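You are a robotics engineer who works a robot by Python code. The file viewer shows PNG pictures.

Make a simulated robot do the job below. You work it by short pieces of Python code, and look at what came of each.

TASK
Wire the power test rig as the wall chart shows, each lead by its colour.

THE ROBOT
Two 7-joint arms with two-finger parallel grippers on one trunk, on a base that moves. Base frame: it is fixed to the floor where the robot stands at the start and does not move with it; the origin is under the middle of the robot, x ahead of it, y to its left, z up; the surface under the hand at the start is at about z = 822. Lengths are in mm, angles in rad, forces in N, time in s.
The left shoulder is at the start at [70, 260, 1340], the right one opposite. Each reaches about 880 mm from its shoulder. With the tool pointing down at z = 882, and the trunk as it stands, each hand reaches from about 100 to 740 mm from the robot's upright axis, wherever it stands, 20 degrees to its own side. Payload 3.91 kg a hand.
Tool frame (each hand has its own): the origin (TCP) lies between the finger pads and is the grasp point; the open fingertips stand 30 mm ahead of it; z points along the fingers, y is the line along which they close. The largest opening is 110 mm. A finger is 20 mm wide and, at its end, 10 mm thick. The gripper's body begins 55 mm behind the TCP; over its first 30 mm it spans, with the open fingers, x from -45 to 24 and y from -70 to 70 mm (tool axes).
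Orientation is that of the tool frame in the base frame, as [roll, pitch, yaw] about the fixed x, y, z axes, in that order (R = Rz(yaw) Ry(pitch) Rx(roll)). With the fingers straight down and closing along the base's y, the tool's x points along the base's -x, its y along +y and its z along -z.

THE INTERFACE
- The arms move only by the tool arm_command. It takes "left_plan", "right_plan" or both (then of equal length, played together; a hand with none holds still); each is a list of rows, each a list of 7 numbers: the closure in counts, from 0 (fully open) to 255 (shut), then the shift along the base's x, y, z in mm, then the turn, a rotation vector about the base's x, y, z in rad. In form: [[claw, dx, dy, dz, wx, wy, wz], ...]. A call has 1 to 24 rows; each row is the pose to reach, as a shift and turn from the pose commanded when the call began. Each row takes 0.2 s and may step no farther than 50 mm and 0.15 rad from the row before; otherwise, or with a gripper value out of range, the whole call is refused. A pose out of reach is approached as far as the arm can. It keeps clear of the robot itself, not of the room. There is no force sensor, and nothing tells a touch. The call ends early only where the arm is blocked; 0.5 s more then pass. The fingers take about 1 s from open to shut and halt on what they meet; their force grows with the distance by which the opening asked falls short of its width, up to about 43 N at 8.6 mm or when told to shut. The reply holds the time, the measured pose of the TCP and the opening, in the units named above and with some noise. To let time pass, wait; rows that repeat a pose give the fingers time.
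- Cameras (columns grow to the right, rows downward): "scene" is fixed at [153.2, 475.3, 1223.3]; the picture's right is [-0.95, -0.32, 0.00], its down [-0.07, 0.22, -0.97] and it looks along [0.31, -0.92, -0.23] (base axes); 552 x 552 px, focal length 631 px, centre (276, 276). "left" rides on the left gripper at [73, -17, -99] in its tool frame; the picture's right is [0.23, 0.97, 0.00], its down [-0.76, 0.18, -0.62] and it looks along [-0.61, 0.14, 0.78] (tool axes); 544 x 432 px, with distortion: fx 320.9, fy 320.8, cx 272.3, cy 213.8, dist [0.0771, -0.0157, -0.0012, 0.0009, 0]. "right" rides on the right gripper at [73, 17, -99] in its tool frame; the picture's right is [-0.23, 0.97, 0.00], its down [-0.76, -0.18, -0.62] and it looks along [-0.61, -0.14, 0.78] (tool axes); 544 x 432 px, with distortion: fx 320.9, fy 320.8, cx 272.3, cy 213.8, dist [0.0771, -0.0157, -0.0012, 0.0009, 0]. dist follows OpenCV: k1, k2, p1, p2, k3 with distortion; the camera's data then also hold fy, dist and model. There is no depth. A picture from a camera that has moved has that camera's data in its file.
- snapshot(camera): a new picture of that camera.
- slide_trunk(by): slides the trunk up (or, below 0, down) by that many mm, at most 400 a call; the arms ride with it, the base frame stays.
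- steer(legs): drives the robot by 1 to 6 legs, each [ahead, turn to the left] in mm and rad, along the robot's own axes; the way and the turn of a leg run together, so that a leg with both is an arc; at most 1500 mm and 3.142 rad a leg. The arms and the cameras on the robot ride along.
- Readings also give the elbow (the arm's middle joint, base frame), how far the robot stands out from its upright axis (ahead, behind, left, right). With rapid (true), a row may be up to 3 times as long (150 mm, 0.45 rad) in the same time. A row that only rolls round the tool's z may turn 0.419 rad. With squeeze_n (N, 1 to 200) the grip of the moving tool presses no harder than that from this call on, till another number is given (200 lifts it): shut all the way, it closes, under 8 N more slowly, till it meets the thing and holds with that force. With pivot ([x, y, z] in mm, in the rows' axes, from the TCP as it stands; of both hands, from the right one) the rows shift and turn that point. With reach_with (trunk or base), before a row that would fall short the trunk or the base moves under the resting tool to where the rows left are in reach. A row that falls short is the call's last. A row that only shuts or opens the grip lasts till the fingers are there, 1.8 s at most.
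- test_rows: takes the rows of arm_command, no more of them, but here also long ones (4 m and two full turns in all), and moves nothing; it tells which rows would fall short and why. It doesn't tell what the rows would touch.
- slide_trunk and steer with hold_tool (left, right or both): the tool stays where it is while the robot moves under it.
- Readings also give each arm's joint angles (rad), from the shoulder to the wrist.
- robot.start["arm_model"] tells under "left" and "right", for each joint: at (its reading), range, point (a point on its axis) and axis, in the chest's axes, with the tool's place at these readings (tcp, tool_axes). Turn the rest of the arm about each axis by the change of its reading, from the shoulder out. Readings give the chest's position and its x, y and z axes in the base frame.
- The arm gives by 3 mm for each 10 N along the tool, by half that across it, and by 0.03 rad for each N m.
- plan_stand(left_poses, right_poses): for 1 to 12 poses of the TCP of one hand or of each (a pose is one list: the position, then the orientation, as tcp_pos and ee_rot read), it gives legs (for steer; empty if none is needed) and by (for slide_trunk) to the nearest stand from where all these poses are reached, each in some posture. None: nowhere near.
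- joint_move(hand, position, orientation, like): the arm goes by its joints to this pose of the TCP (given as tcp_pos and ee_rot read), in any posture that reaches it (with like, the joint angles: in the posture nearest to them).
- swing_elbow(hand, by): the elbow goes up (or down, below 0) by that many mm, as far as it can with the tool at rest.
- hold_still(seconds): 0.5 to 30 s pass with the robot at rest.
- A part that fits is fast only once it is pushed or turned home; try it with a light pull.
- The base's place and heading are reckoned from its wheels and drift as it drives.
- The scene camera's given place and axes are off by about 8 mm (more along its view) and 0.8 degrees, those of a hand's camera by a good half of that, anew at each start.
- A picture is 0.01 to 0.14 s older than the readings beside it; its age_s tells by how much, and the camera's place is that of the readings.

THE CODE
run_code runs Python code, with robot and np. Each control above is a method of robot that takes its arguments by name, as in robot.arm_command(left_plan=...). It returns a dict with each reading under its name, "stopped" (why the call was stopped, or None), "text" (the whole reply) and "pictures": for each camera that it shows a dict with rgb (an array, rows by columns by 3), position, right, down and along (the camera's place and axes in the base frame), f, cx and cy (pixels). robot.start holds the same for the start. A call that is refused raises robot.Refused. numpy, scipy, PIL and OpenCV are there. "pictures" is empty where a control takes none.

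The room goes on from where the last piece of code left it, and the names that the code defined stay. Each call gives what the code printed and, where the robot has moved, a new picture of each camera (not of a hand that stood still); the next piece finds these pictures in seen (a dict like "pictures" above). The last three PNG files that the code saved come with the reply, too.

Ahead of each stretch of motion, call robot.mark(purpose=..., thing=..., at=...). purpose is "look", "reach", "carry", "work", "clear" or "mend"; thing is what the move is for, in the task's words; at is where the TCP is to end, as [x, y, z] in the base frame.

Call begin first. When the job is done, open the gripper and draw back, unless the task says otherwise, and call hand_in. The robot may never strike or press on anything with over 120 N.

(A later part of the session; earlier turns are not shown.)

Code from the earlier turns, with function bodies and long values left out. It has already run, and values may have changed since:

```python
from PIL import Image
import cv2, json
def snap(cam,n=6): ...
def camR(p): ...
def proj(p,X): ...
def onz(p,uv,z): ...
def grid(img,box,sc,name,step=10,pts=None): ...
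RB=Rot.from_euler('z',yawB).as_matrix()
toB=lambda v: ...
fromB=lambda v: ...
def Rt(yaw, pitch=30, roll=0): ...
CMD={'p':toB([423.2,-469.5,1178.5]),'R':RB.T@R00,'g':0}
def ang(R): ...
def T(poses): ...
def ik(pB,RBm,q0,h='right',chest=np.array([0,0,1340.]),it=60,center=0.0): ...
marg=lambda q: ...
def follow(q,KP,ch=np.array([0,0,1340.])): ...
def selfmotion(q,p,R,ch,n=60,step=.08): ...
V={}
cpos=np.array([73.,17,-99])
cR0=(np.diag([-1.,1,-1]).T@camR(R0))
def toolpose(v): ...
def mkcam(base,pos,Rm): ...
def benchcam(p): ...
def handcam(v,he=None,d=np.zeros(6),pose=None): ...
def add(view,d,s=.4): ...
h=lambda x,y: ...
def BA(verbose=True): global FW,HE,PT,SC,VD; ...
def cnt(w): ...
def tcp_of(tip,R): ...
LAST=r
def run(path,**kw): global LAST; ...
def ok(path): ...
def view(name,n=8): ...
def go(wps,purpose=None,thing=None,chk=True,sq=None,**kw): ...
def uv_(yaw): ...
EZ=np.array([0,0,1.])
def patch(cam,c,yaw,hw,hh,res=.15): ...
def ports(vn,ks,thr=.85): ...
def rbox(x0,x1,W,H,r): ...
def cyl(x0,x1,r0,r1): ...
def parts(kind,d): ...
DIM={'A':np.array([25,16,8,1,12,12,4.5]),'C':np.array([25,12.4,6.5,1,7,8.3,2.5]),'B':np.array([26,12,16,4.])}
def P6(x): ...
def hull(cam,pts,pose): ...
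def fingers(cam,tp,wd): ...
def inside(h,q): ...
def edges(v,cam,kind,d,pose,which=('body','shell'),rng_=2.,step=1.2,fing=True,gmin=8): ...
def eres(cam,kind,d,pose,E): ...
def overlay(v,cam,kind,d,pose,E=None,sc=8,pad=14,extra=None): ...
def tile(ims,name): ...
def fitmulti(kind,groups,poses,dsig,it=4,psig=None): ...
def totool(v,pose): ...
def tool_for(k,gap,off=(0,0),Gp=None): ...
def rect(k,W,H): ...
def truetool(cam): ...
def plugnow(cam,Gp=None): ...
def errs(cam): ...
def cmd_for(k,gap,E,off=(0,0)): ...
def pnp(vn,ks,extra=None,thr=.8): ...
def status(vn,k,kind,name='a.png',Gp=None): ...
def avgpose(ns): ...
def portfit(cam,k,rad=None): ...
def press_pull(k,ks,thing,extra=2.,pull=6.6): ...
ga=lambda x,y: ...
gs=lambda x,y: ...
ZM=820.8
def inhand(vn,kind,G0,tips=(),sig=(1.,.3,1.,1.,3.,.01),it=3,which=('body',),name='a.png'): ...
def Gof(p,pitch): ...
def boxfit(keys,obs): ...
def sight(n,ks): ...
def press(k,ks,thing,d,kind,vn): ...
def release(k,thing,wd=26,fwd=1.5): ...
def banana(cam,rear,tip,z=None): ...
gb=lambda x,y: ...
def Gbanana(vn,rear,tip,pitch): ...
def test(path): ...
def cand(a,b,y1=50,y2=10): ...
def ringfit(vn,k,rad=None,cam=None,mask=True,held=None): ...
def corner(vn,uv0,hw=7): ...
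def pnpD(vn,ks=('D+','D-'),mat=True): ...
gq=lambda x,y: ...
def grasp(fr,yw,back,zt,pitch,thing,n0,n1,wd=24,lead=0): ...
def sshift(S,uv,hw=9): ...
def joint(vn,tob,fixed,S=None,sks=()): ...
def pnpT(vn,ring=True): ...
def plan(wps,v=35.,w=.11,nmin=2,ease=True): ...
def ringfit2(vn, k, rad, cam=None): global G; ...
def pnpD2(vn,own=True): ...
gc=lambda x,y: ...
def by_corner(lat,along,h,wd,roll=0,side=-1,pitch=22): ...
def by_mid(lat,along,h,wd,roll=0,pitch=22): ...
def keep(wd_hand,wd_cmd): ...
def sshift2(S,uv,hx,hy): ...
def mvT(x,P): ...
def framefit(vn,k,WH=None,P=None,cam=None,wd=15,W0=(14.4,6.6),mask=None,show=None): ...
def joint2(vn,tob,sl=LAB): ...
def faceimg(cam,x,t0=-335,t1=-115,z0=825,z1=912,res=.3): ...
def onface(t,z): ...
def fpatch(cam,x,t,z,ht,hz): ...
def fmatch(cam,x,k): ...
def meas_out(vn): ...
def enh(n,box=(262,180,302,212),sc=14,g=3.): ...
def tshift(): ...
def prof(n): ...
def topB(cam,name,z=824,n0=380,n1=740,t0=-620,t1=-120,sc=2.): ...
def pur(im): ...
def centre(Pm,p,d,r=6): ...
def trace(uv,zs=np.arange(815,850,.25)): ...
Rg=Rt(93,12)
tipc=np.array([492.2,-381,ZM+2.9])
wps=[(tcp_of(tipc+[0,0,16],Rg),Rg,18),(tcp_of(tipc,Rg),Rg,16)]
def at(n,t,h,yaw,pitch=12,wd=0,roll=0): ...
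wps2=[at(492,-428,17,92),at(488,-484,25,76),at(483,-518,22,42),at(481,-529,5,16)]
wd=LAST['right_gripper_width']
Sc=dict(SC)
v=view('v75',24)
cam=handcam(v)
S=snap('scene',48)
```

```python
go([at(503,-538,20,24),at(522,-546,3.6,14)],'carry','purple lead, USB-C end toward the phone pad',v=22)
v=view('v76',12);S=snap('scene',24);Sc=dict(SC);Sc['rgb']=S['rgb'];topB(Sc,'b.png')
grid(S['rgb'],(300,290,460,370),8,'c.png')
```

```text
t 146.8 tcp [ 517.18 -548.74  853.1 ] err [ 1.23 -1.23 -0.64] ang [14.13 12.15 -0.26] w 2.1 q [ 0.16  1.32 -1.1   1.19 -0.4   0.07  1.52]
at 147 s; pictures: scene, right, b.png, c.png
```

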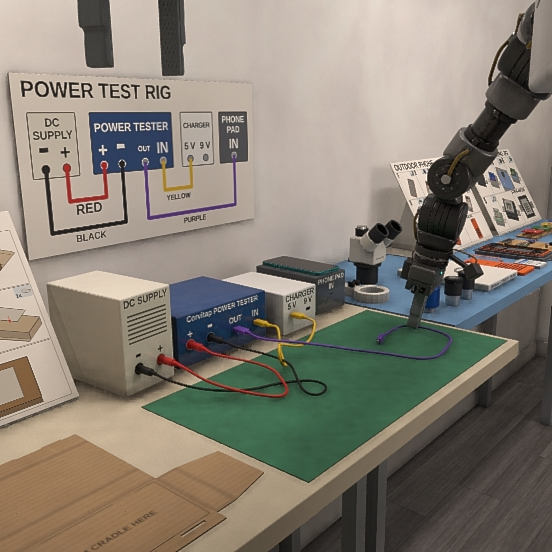

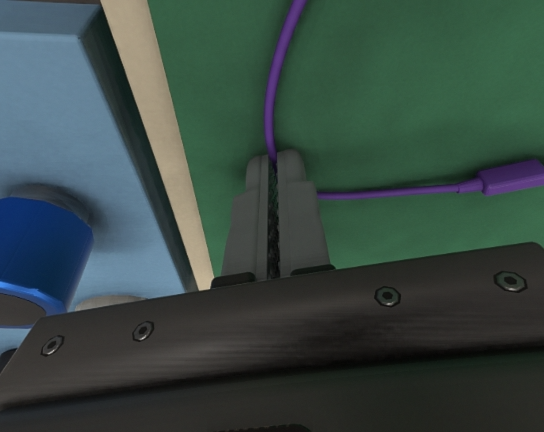

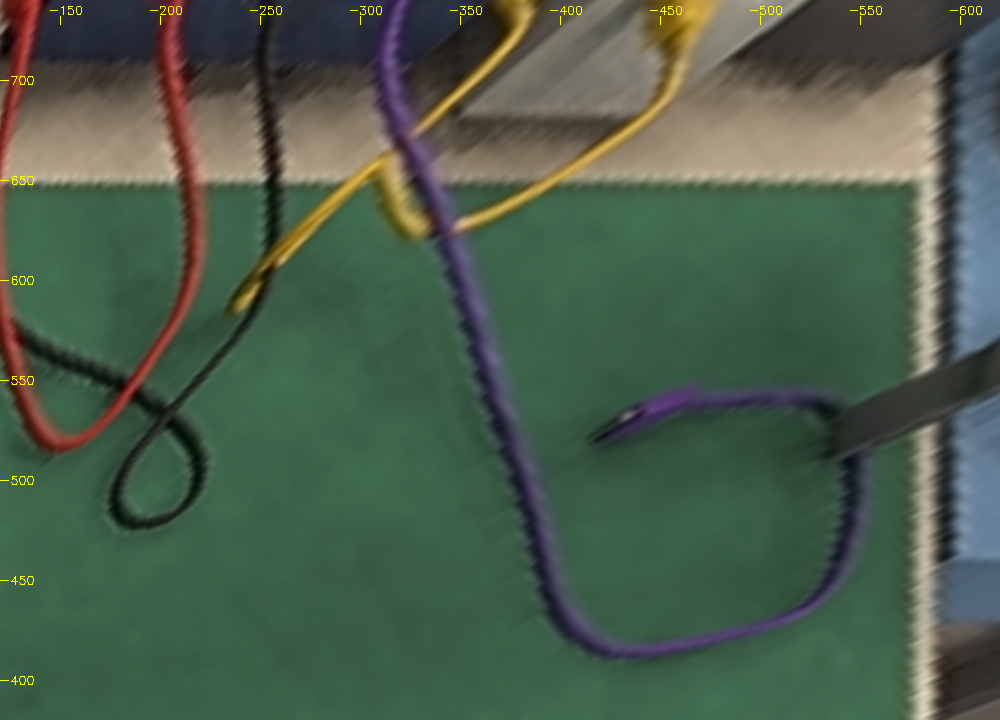

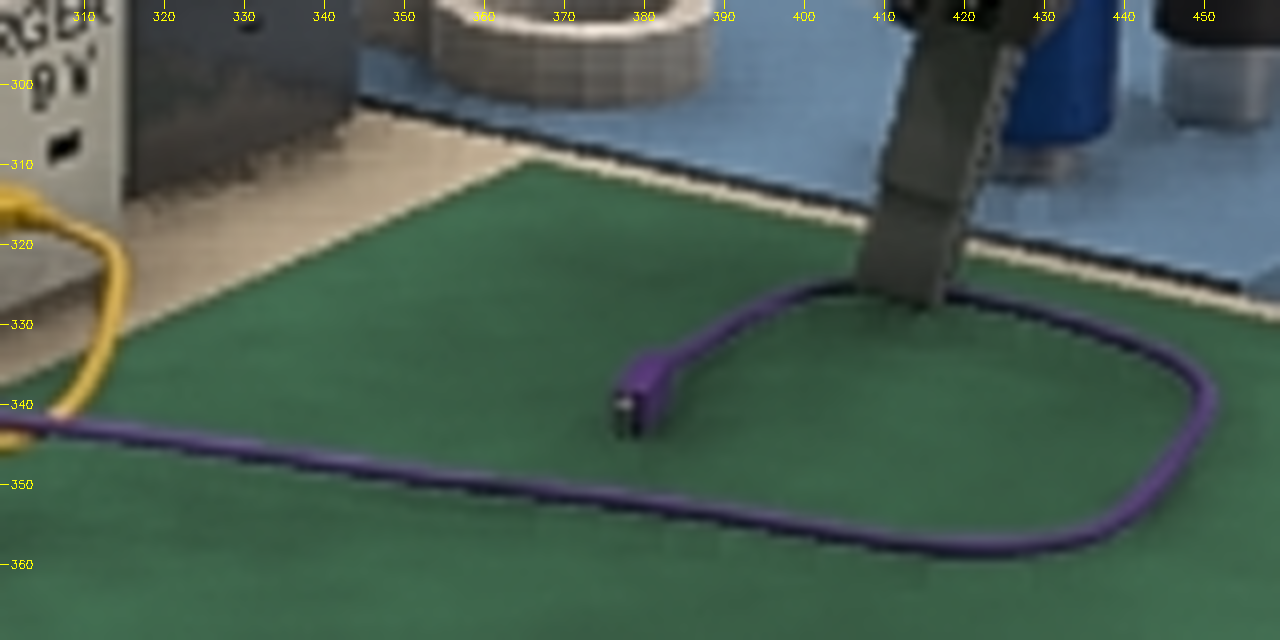

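```python
cam=handcam(V['v76']);print(onz(cam,(481,181),827),onz(cam,(540,174),827),onz(Sc,(378.3,341),827))
frA=np.array([522.,-425,ZM]);yw=104.;u,w=uv_(yw)
p0=CMD['p'].copy();R0_=CMD['R']
robot.mark(purpose='clear',thing='purple lead, free strand',at=list(map(float,fromB(p0+[0,0,25]))))
run([(p0,R0_,cnt(14))])
h=by_mid(6,-32,27,22,5)
wps=[(p0+[0,1,24],Rt(17,13),16),(np.array([528,-505,895.]),Rt(62,19,2),20),(h[0],h[1],22)]
go(wps,'reach','purple lead, USB-C plug')
v=view('v77',16)
grid(np.clip(v['rgb'].astype(np.float32)*1.3,0,255).astype(np.uint8),(200,80,360,240),6,'a.png')
```

```text
[ 529.52 -449.63  827.  ] [ 525.81 -424.66  827.  ] [ 524.41 -422.63  827.  ]
t 147.7 tcp [ 515.83 -548.3   854.  ] err [-0.12 -0.79  0.26] ang [14.04 12.15 -0.15] w 14.2 q [ 0.16  1.32 -1.1   1.19 -0.4   0.07  1.53]
t 151.6 tcp [ 528.18 -459.13  878.7 ] err [ 0.98  0.25 -0.28] ang [103.84  21.91   4.92] w 21.2 q [ 0.71  1.15 -1.47  0.89 -0.95  0.52 -0.12]
at 152 s; pictures: scene, right, a.png
```

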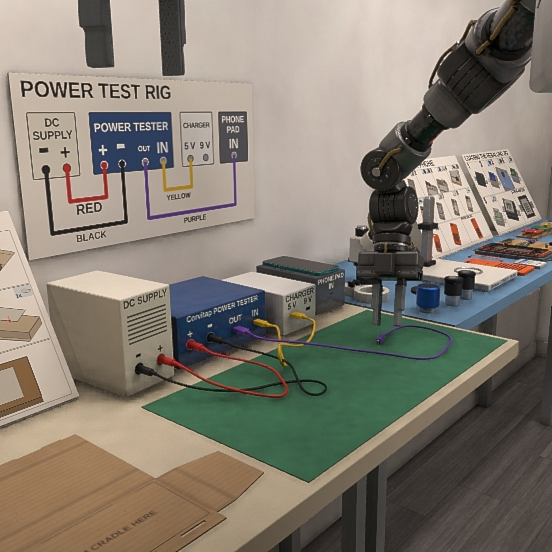

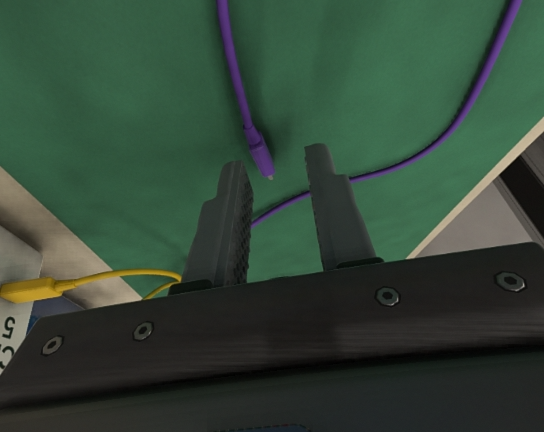

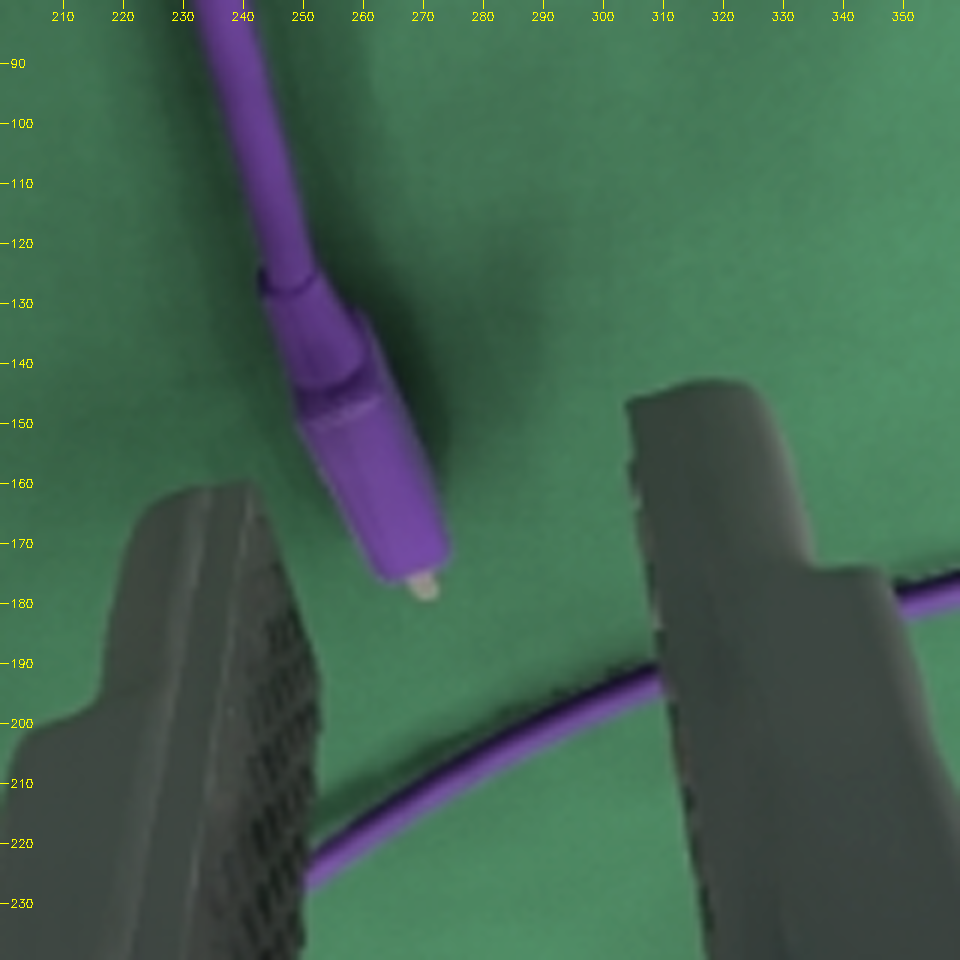

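```python
cam=handcam(V['v77'])
f0=onz(cam,(268.7,173),ZM+12);r0=onz(cam,(255.5,147.5),ZM+12);print(f0,r0,np.degrees(np.arctan2(*(f0-r0)[1::-1])))
d,P,ims=fitmulti('C',[['v77']],[[f0[0],f0[1],ZM+6.1,101,0,90]],np.full(len(DIM['C']),.05),it=4,psig=[3,3,.3,5,1,10])
print(d,P);tile(ims,'a.png')
d,P2,ims=fitmulti('C',[['v76']],[[f0[0],f0[1],ZM+6.1,101,0,90]],np.full(len(DIM['C']),.05),it=4,psig=[3,3,.3,5,1,10]) if False else (0,0,0)
print(LAST['right_joint angles'],[ (j['range']) for j in robot.start['arm_model']['right']['joints']] if 'joints' in robot.start['arm_model']['right'] else robot.start['arm_model']['right'].keys())
```

```text
[ 524.63 -426.3   832.8 ] [ 531.7  -447.84  832.8 ] 108.15536997446755
[26.38 12.17  7.58  1.72  6.12  8.29  2.33] [[ 524.42 -423.27  826.91  106.34   -1.81   91.64]]
[0.71, 1.148, -1.468, 0.887, -0.949, 0.524, -0.12] dict_keys(['at', 'range', 'point', 'axis', 'slides', 'tcp', 'tool_axes'])
at 152 s; pictures: a.png
```

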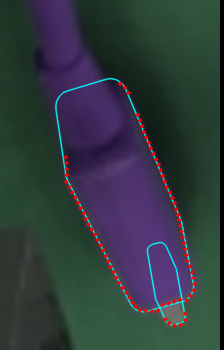

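```python
frA=np.array([524.4,-423.3,ZM]);yw=106.;u,w=uv_(yw)
seq=[(6.3,-24,22,9),(6.3,-20.5,16,10),(6.3,-20.5,12.7,10),(2.5,-20.5,13.0,9),(-2,-20.5,13.2,6),(-6.5,-20.5,12.2,3),(-10,-20.5,10.0,0),(-12.3,-20.5,7.9,-1)]
path=[by_corner(a,b,c,20,r) for a,b,c,r in seq];print(test(path))
robot.mark(purpose='work',thing='purple lead, USB-C plug: roll it flat',at=list(map(float,fromB(path[-1][0]))))
run(path)
v=view('v78',16);S=snap('scene',24)
grid(np.clip(v['rgb'].astype(np.float32)*1.5,0,255).astype(np.uint8),(210,110,330,220),8,'a.png')
grid(np.clip(S['rgb'].astype(np.float32)*1.4,0,255).astype(np.uint8),(355,315,405,352),18,'b.png',step=5)
```

```text
(8, 'every row is in reach')
t 153.5 tcp [ 532.03 -447.45  858.8 ] err [-0.43 -2.42 -1.02] ang [105.94  22.06  -1.09] w 20.2 q [ 0.61  1.15 -1.39  0.95 -0.8   0.48 -0.12]
at 154 s; pictures: scene, right, a.png, b.png
```

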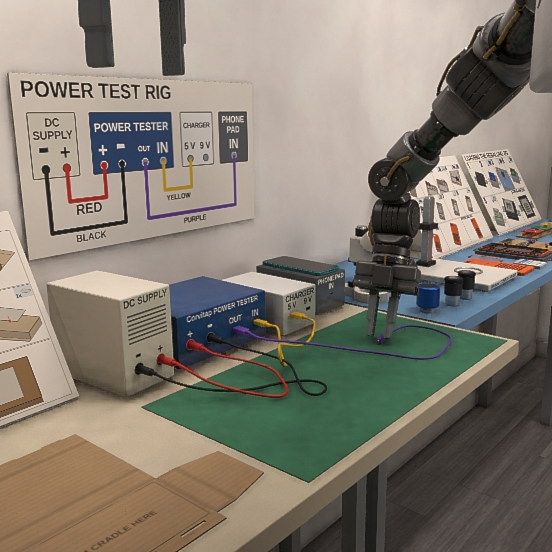

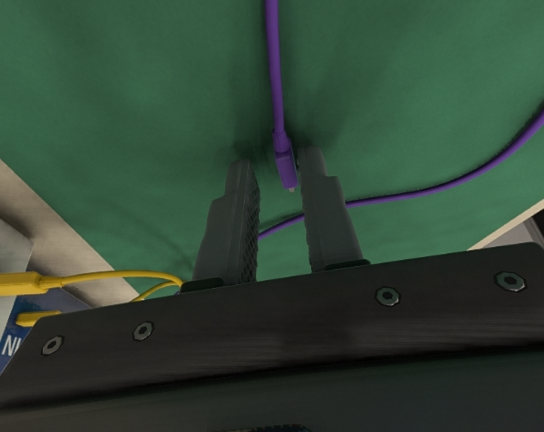

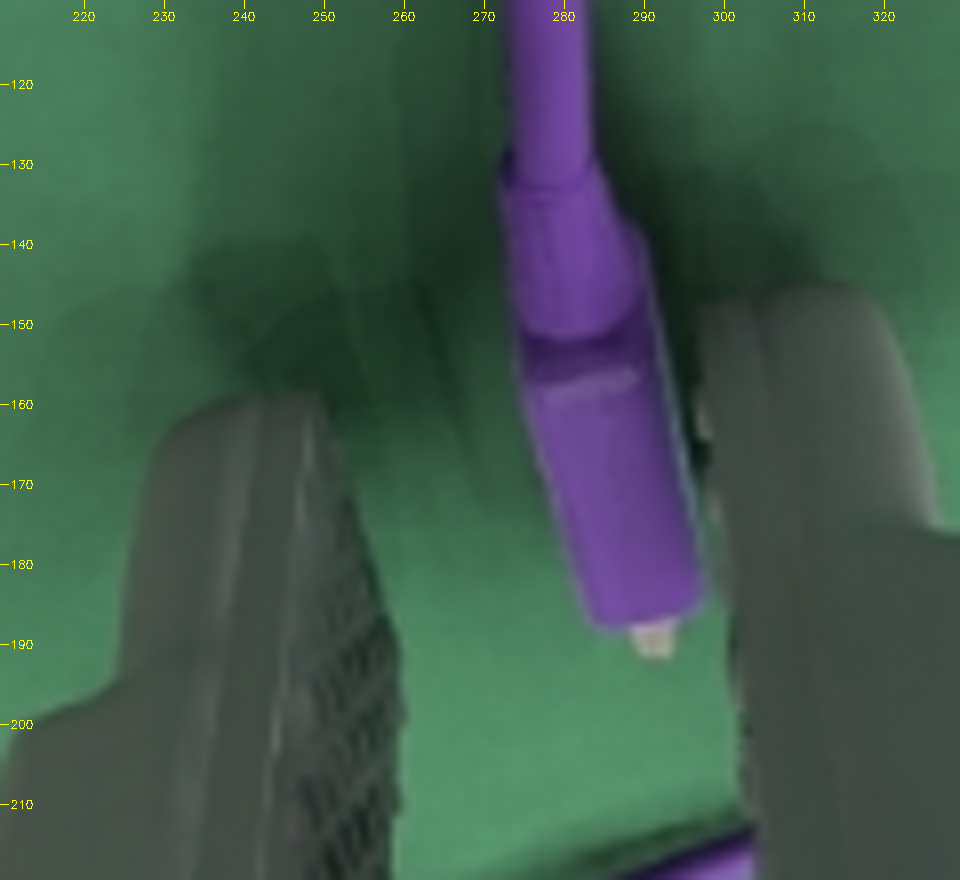

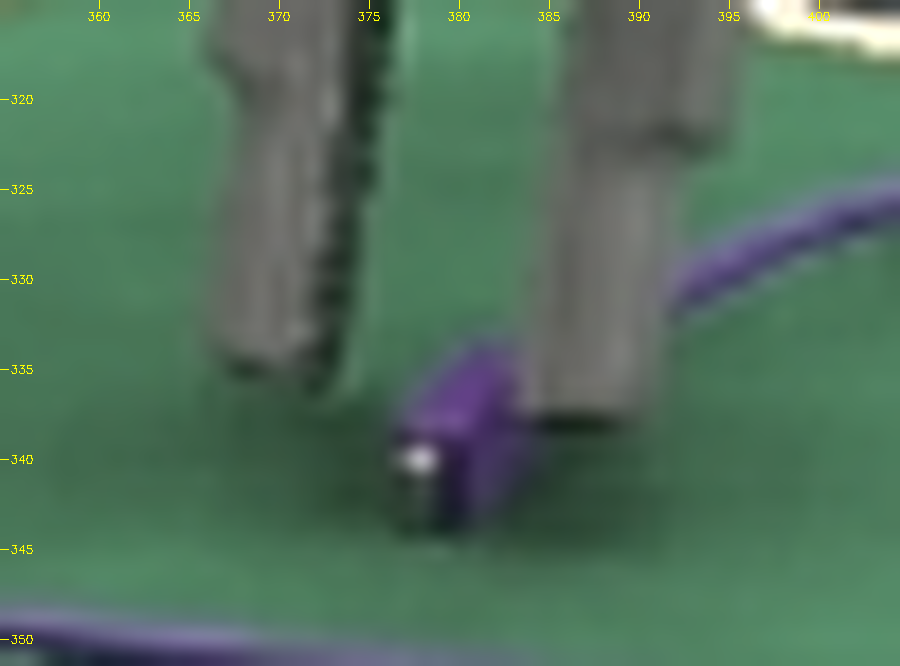

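```python
d,P,ims=fitmulti('C',[['v78']],[[524.4,-423.3,ZM+6.1,106,0,90]],np.full(len(DIM['C']),.05),it=4,psig=[3,3,.3,5,1,10]);print(P)
tp,tR=toolpose(V['v78']);print('tool',tp,tp-CMD['p'])
c=tp+tR@np.array([9.3,-10,30]);print('corner',(c-frA)@w,(c-frA)@u,c[2]-ZM)
S77=seen
im=cv2.resize(np.clip(V['v78']['rgb'][130:215,215:335].astype(np.float32)*1.5,0,255).astype(np.uint8),None,fx=9,fy=9,interpolation=cv2.INTER_CUBIC).copy();cam=handcam(V['v78'])
for sd in(-1,1):
    for x in(9.3,-9.3):
        q=[proj(cam,tp+tR@np.array([x,sd*y,z])) for y,z in((10.1,10),(10.1,30),(20.1,30),(20.1,15))]
        cv2.polylines(im,[((np.array(q)-[215,130]+.5)*9).astype(np.int32)],False,(0,255,255) if x>0 else (255,255,0),1,cv2.LINE_AA)
Image.fromarray(im).save('a.png')
im=cv2.resize(np.clip(S['rgb'][315:352,355:405].astype(np.float32)*1.4,0,255).astype(np.uint8),None,fx=18,fy=18,interpolation=cv2.INTER_CUBIC).copy()
for sd in(-1,1):
    for x in(9.3,-9.3):
        q=[proj(SC,tp+tR@np.array([x,sd*y,z])) for y,z in((10.1,10),(10.1,30),(20.1,30),(20.1,15))]
        cv2.polylines(im,[((np.array(q)-[355,315]+.5)*18).astype(np.int32)],False,(0,255,255) if x>0 else (255,255,0),1,cv2.LINE_AA)
cv2.polylines(im,[((hull(SC,parts('C',DIM['C'])['body'],P6(P[0]))-[355,315]+.5)*18).astype(np.int32)],True,(255,0,0),1,cv2.LINE_AA)
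Image.fromarray(im).save('b.png')
```

```text
[[ 522.16 -422.73  826.91  106.31    0.34   83.8 ]]
tool [ 532.28 -446.91  859.01] [-0.18 -1.87 -0.81]
corner -11.679358820011899 -22.250397409044467 7.1151955188393
at 154 s; pictures: a.png, b.png
```

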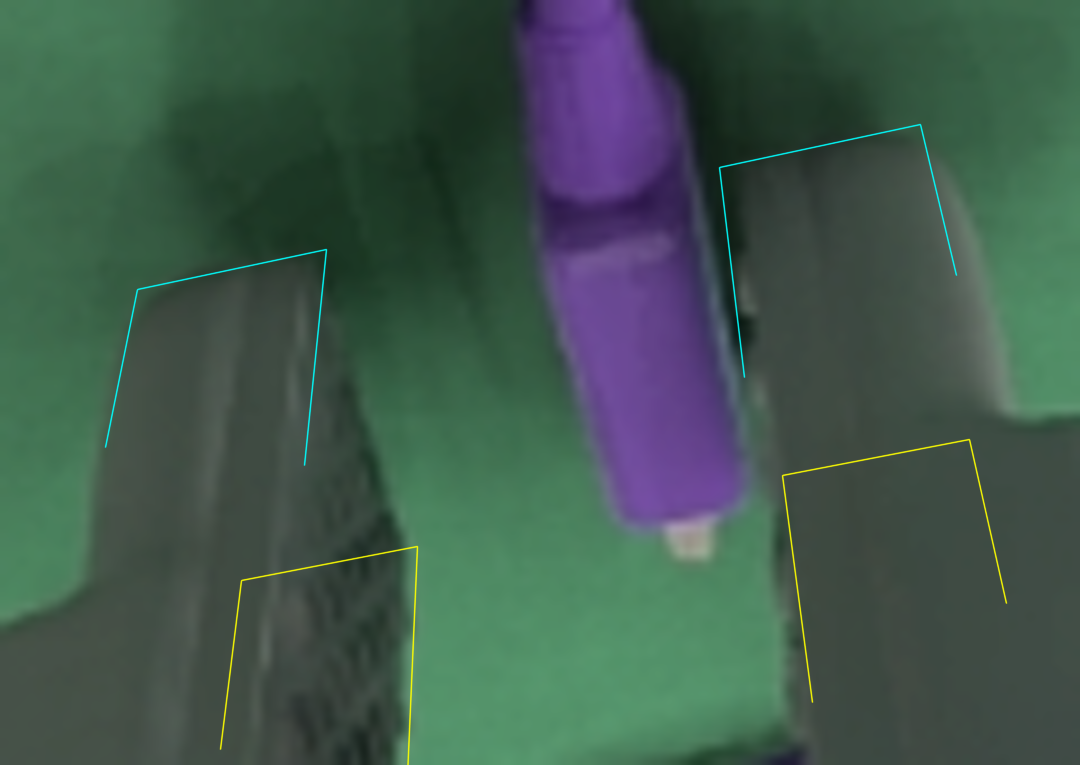

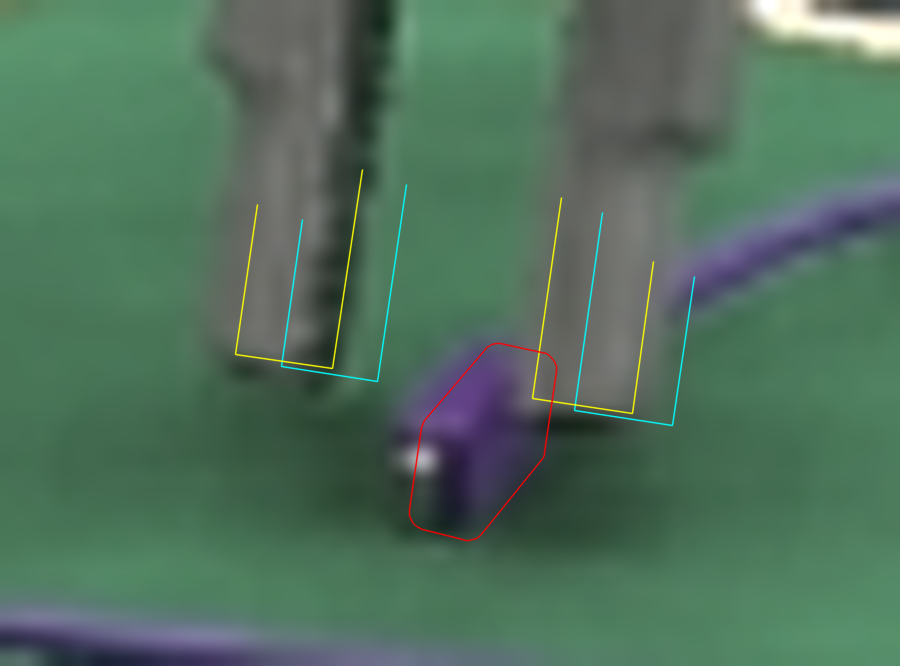

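```python
frA=np.array([523.5,-423.1,ZM]);yw=106.;u,w=uv_(yw)
seq=[(-11.5,-20,15,2),(-2,-20,18,6),(6.3,-20,16.5,10),(6.3,-20,10.6,10)]
path=[by_corner(a,b,c,20,r) for a,b,c,r in seq];ok(path)
robot.mark(purpose='mend',thing='purple lead, USB-C plug: roll it flat',at=list(map(float,fromB(path[-1][0]))))
run(path)
def look(n):
    global S
    v=view(n,16);S=snap('scene',24)
    tp,tR=toolpose(v);c=tp+tR@np.array([9.3,-v['rd']['right_gripper_width']/2,30]);print('corner',round((c-frA)@w,1),round((c-frA)@u,1),round(c[2]-ZM,1))
    grid(np.clip(v['rgb'].astype(np.float32)*1.5,0,255).astype(np.uint8),(200,110,320,220),8,'a.png')
    grid(np.clip(S['rgb'].astype(np.float32)*1.4,0,255).astype(np.uint8),(355,315,405,352),18,'b.png',step=5)
look('v79')
```

```text
t 154.8 tcp [ 519.28 -448.31  866.7 ] err [-0.16 -0.52  2.74] ang [105.74  22.08   9.34] w 20.2 q [ 0.75  1.06 -1.53  0.78 -1.03  0.54 -0.17]
corner 5.5 -20.5 14.0
at 155 s; pictures: scene, right, a.png, b.png
```

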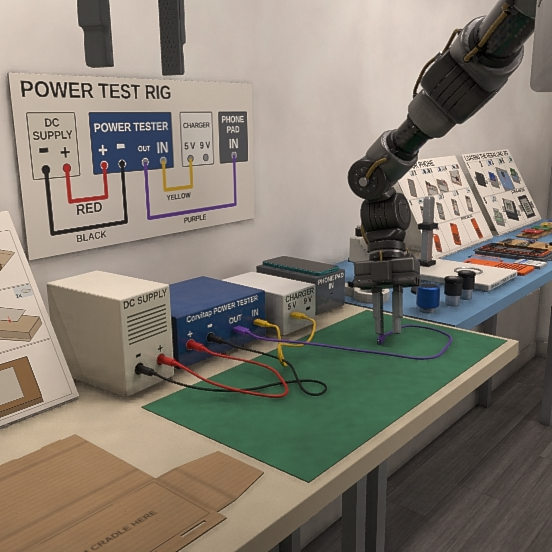

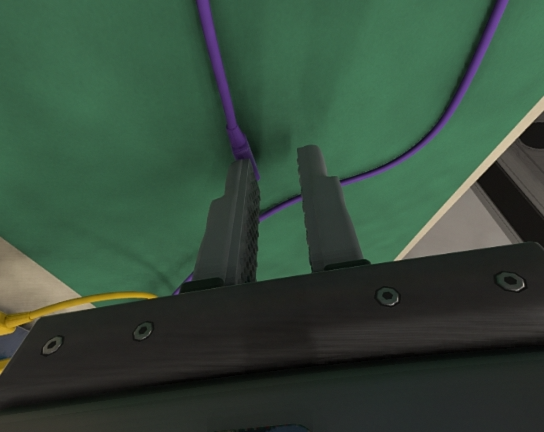

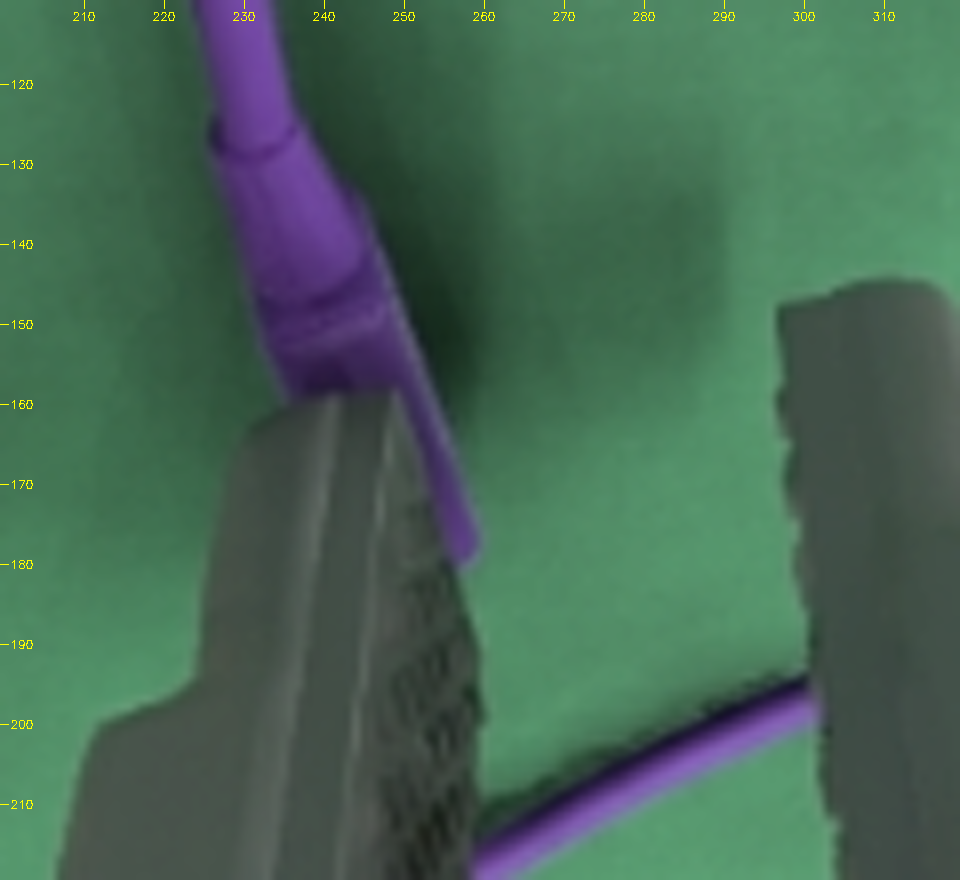

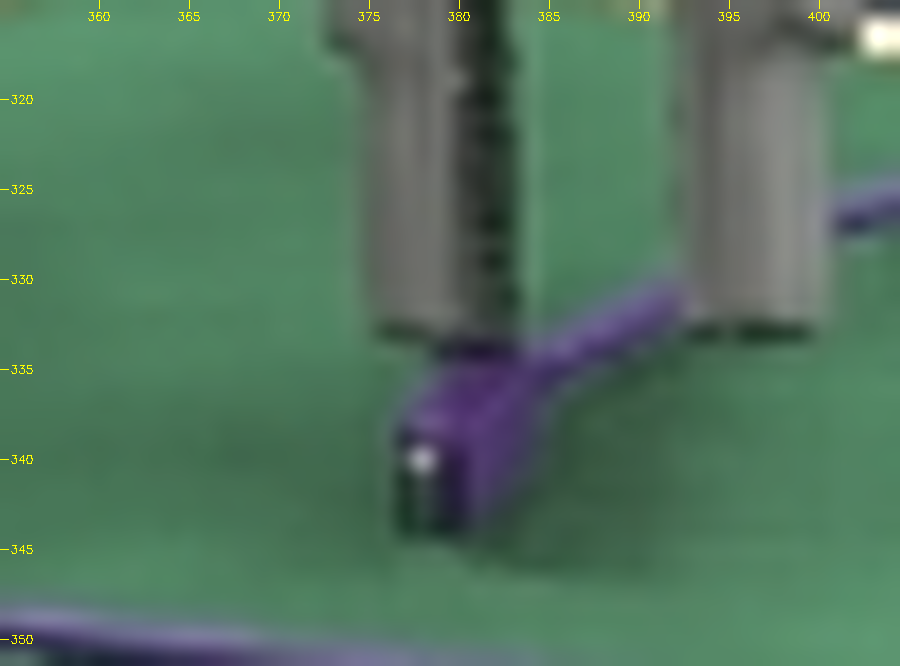

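```python
frA=frA+w*1.2
seq=[(5.1,-20,15.8,10),(7.9,-20,15.8,10),(7.9,-20,11.6,10),(7.6,-20,11.6,10),(3.6,-20,12.4,9),(-1.0,-20,12.7,6),(-5.6,-20,11.7,3),(-9.3,-20,9.3,0),(-11.8,-20,7.2,-1)]
path=[by_corner(a,b,c,20,r) for a,b,c,r in seq];ok(path)
robot.mark(purpose='work',thing='purple lead, USB-C plug: roll it flat',at=list(map(float,fromB(path[-1][0]))))
run(path);look('v80')
```

```text
t 157.1 tcp [ 531.36 -444.61  858.6 ] err [ 1.57  0.22 -0.52] ang [106.14  21.95  -1.04] w 20.4 q [ 0.59  1.16 -1.37  0.97 -0.8   0.47 -0.12]
corner -14.2 -20.4 6.2
at 157 s; pictures: scene, right, a.png, b.png
```

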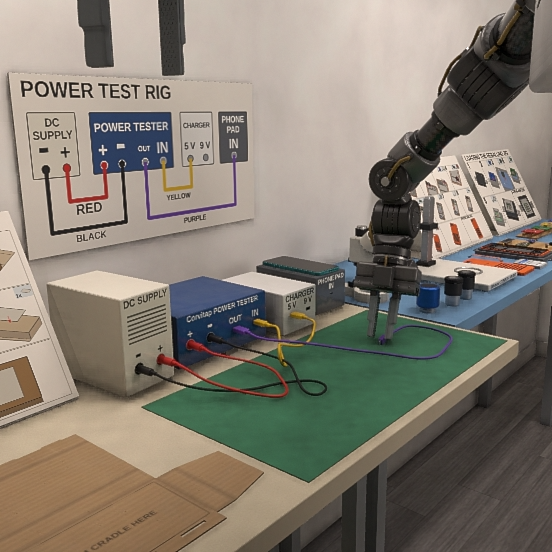

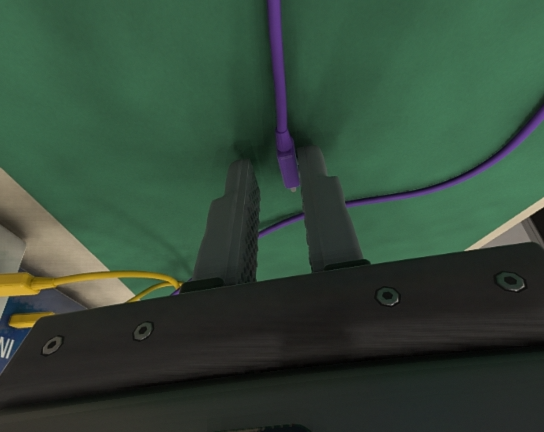

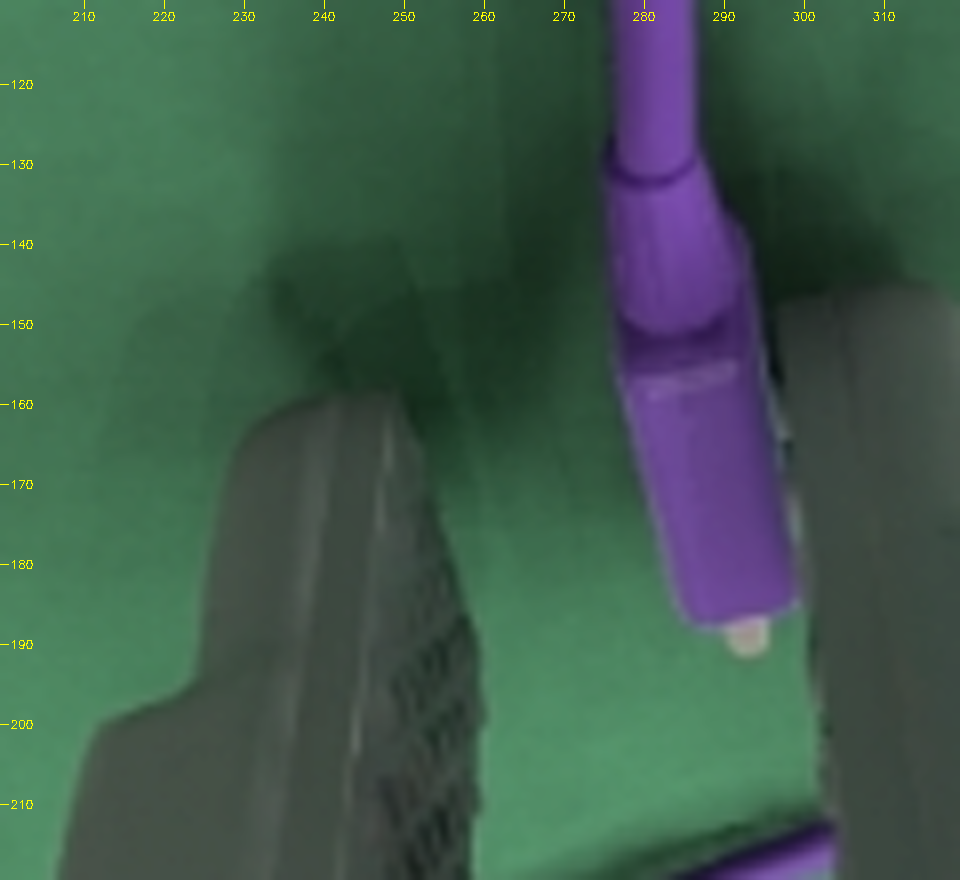

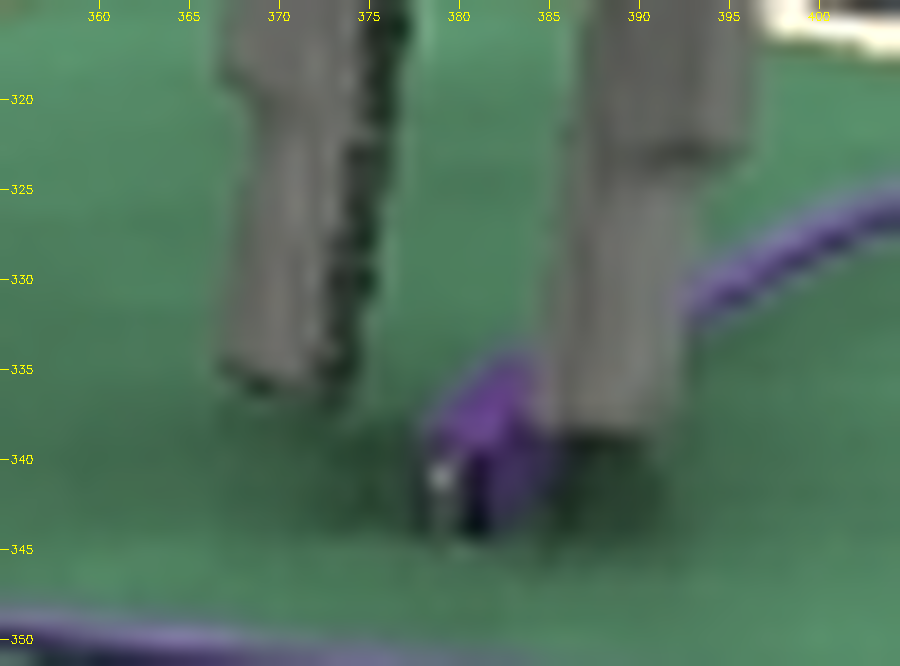

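```python
d,P,ims=fitmulti('C',[['v80']],[[520.5,-423.3,ZM+6.1,106,0,90]],np.full(len(DIM['C']),.05),it=4,psig=[3,3,.3,5,1,1.]);print(P);tile(ims,'a.png')
tp,tR=toolpose(V['v80']);print(tp-CMD['p'])
frA=np.r_[P[0][:2],ZM];yw=106.;u,w=uv_(yw)
pm=P6(P[0]);mid=pm[0]-20*pm[1][:,0];print('mid lateral',(mid-frA)@w)
c=tp+tR@np.array([9.3,10.2,30]);print('south corner',(c-frA)@w,(c-frA)@u,c[2]-ZM)
```

```text
[[ 520.94 -422.33  826.93  104.28    0.07   90.25]]
[ 2.15  0.27 -1.06]
mid lateral 0.6014073570012018
south corner 5.167376165680667 -21.862128530568828 5.763362546088274
at 157 s; pictures: a.png
```

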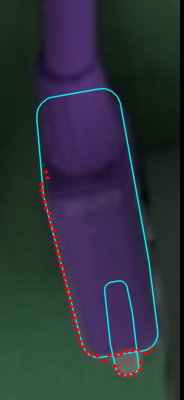

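```python
frA=np.array([520.9,-422.3,ZM]);yw=104.5;u,w=uv_(yw)
seq=[(7.5,-21,15.5,2),(0,-20,16.5,8),(-.2,-20,10.4,9),(-.6,-20,10.2,9),(-3.8,-20,10.9,7),(-7.2,-20,11.0,5),(-10.6,-20,10.4,3),(-13.6,-20,8.8,1),(-15.5,-20,6.4,0)]
path=[by_corner(a,b,c,20,r,side=1) for a,b,c,r in seq];ok(path)
robot.mark(purpose='mend',thing='purple lead, USB-C plug: roll it flat',at=list(map(float,fromB(path[-1][0]))))
run(path)
def look(n,side=1):
    global S
    v=view(n,16);S=snap('scene',24)
    tp,tR=toolpose(v);c=tp+tR@np.array([9.3,side*v['rd']['right_gripper_width']/2,30]);print('corner',round((c-frA)@w,1),round((c-frA)@u,1),round(c[2]-ZM,1))
    grid(np.clip(v['rgb'].astype(np.float32)*1.5,0,255).astype(np.uint8),(230,110,350,220),8,'a.png')
    grid(np.clip(S['rgb'].astype(np.float32)*1.4,0,255).astype(np.uint8),(350,315,400,352),18,'b.png',step=5)
look('v81')
```

```text
t 159.4 tcp [ 551.72 -436.83  859.  ] err [0.47 0.98 0.5 ] ang [104.68  21.94   0.03] w 20.4 q [ 0.67  1.08 -1.39  0.82 -0.89  0.5  -0.15]
corner -16.6 -19.4 6.6
at 159 s; pictures: scene, right, a.png, b.png
```

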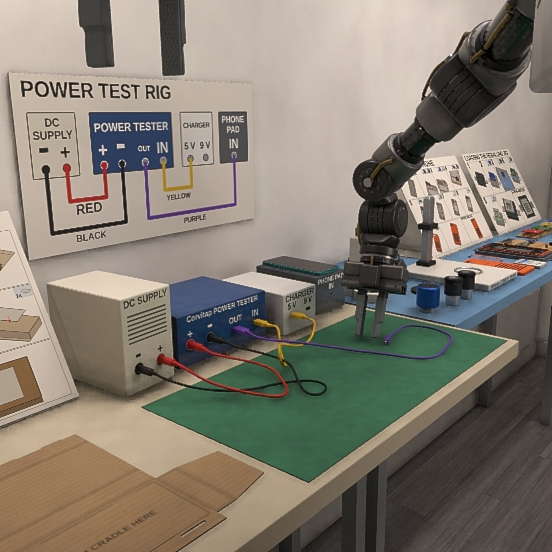

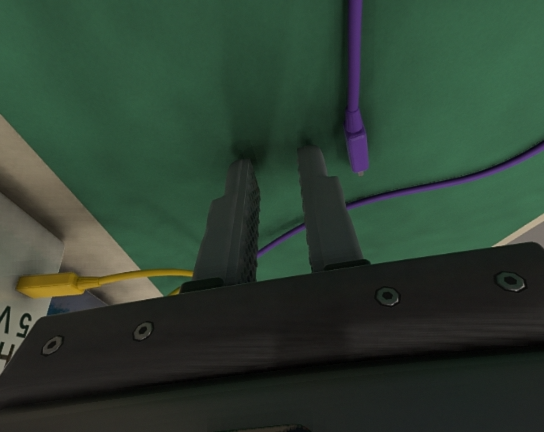

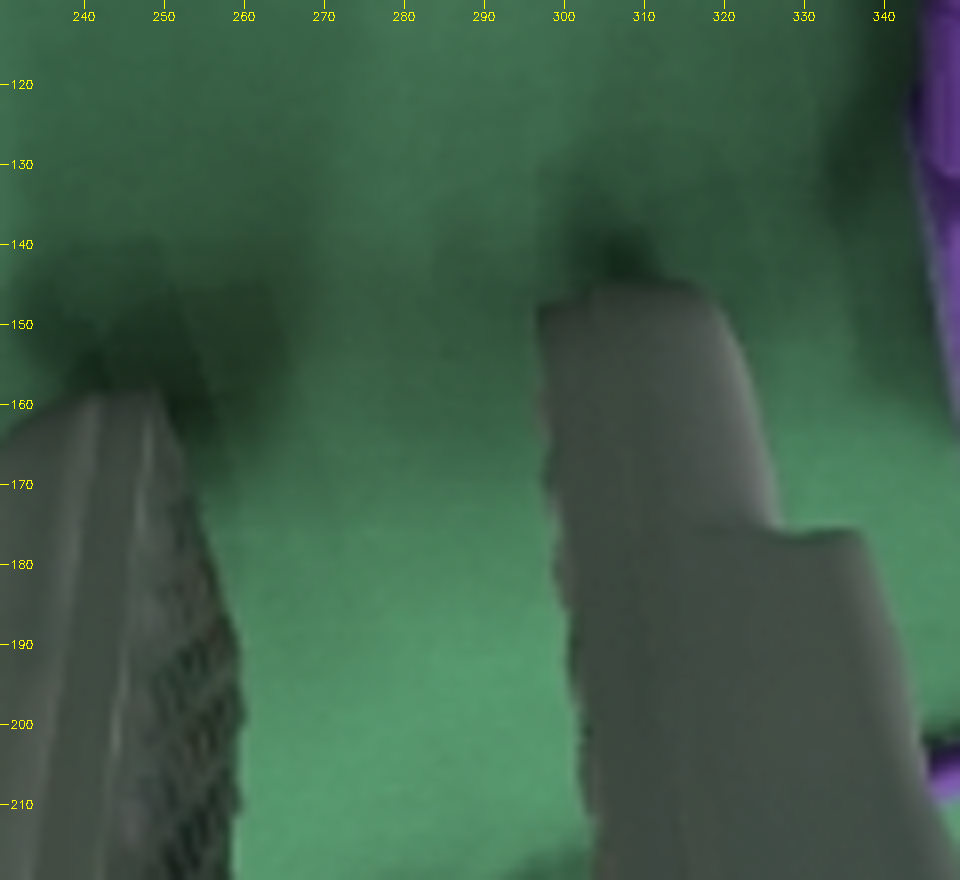

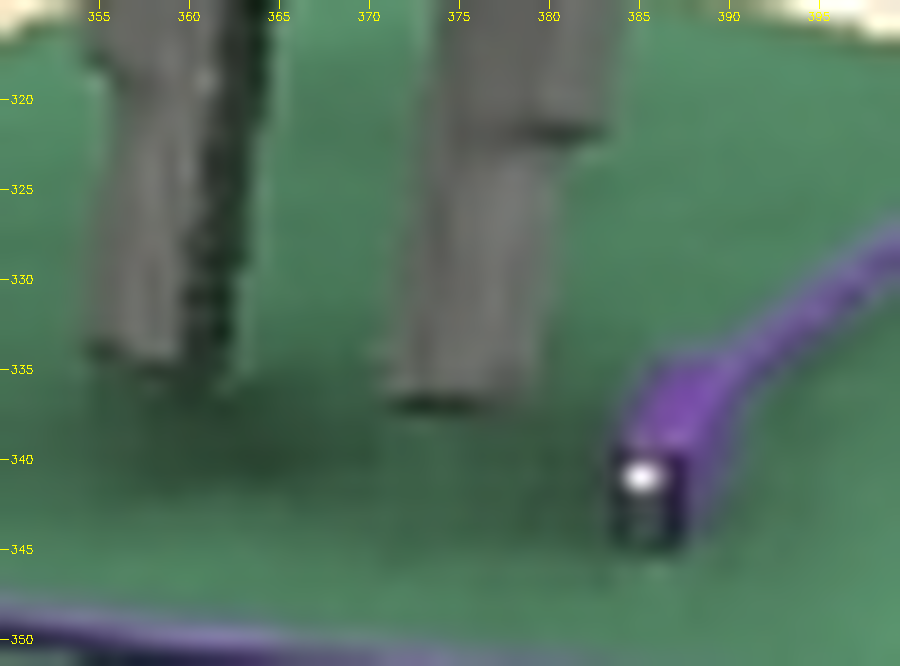

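```python
cam=handcam(V['v81']);f0=onz(cam,(361,168),ZM+12);r0=onz(cam,(356.5,137),ZM+12);print(f0,r0)
d,P,ims=fitmulti('C',[['v81']],[[f0[0]-.5,f0[1]+2.5,ZM+6.1,108,0,90]],np.full(len(DIM['C']),.05),it=5,psig=[3,3,.3,5,1,1.]);print(P);tile(ims,'a.png')
tp,tR=toolpose(V['v81']);print(tp-CMD['p'])
```

```text
[ 510.   -427.24  832.8 ] [ 518.01 -448.12  832.8 ]
[[ 509.28 -424.15  826.99  109.8     0.04   87.2 ]]
[1.07 0.96 0.18]
at 159 s; pictures: a.png
```

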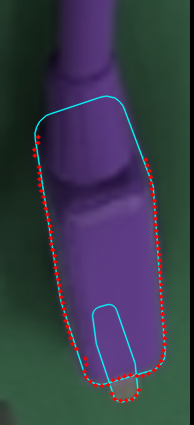

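```python
frA=np.array([509.3,-424.2,ZM]);yw=108.;u,w=uv_(109.8)
path=[by_mid(-30,-19.5,16.5,14,-2),by_mid(-12,-19,20,7,-7)];yw=109.5
path+=[by_mid(3.0,-18.5,18,5,-11),by_mid(3.4,-18.5,14,5,-12),by_mid(3.4,-18.5,11.3,5,-12)];ok(path)
robot.mark(purpose='mend',thing='purple lead, USB-C plug: roll it flat',at=list(map(float,fromB(path[-1][0]))))
run(path)
def look(n,side=0):
    global S
    v=view(n,16);S=snap('scene',24)
    tp,tR=toolpose(v);c=tp+tR@np.array([9.3,side*v['rd']['right_gripper_width']/2,30]);print('corner',round((c-frA)@w,1),round((c-frA)@u,1),round(c[2]-ZM,1))
    grid(np.clip(v['rgb'].astype(np.float32)*1.7,0,255).astype(np.uint8),(230,110,330,200),10,'a.png')
    grid(np.clip(S['rgb'].astype(np.float32)*1.4,0,255).astype(np.uint8),(360,315,410,352),18,'b.png',step=5)
look('v82')
```

```text
t 161.4 tcp [ 507.33 -447.36  863.2 ] err [0.22 0.03 0.48] ang [109.64  21.93 -11.97] w 13.0 q [ 0.34  1.28 -1.23  1.21 -0.49  0.42 -0.11]
corner 2.3 -19.2 12.5
at 162 s; pictures: scene, right, a.png, b.png
```

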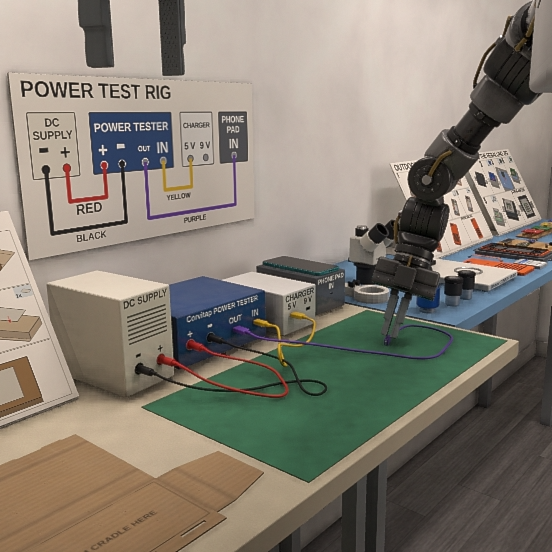

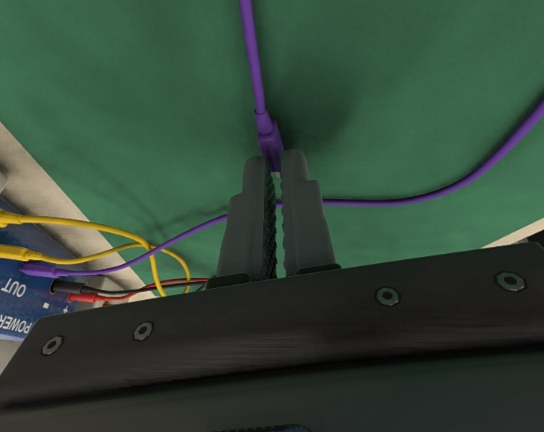

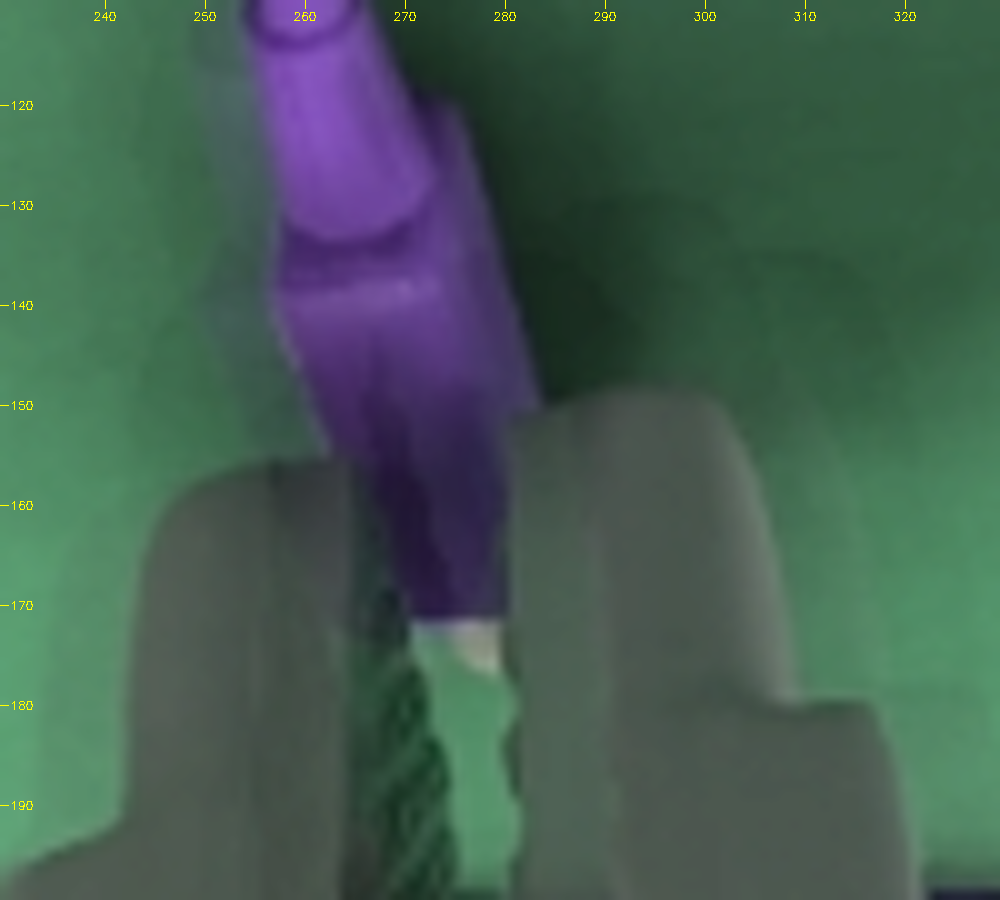

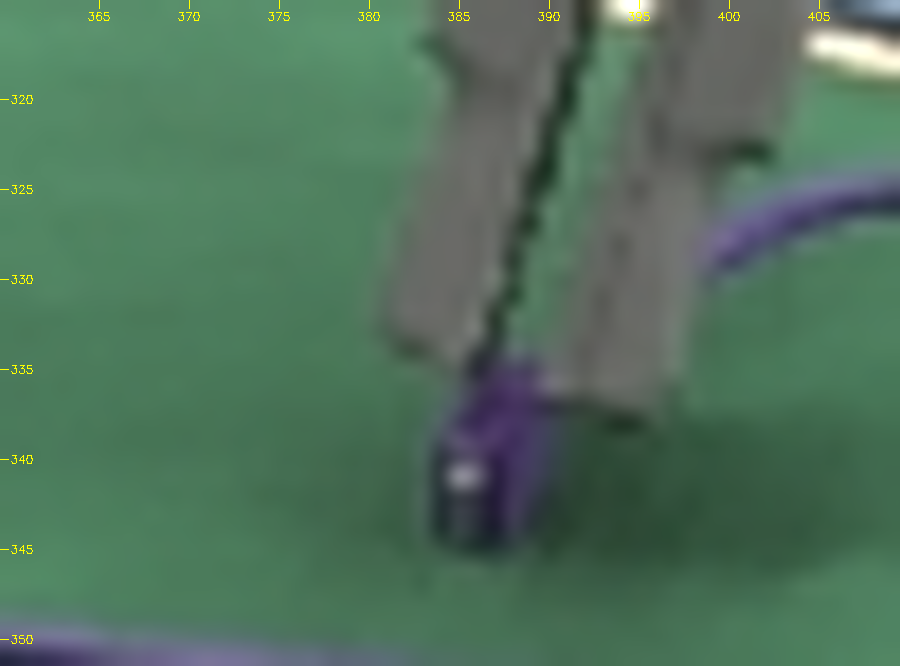

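```python
look('v82');print(V['v82']['r'].keys())
cam=V['v82'];tR=RB.T@camR(cam)@cR0.T;tp=toB(cam['position'])-tR@cpos;print(tp-CMD['p'],ang(tR))
V['v82']['tp']=(tp,tR);V['v82']['rd']=dict(LAST,right_gripper_width=5.)
c=tp+tR@np.array([9.3,0,30]);print('mid',round((c-frA)@w,1),round((c-frA)@u,1),round(c[2]-ZM,1))
tile([overlay(V['v82'],handcam(V['v82']),'C',DIM['C'],P6(P[0]),sc=10)],'c.png')
```

```text
corner 2.2 -19.2 12.6
dict_keys(['stopped', 'text', 'taken'])
[ 2.37 -0.56  2.09] [109.65  21.85 -12.16]
mid 1.3 -19.9 13.4
at 162 s; pictures: a.png, b.png, c.png
```

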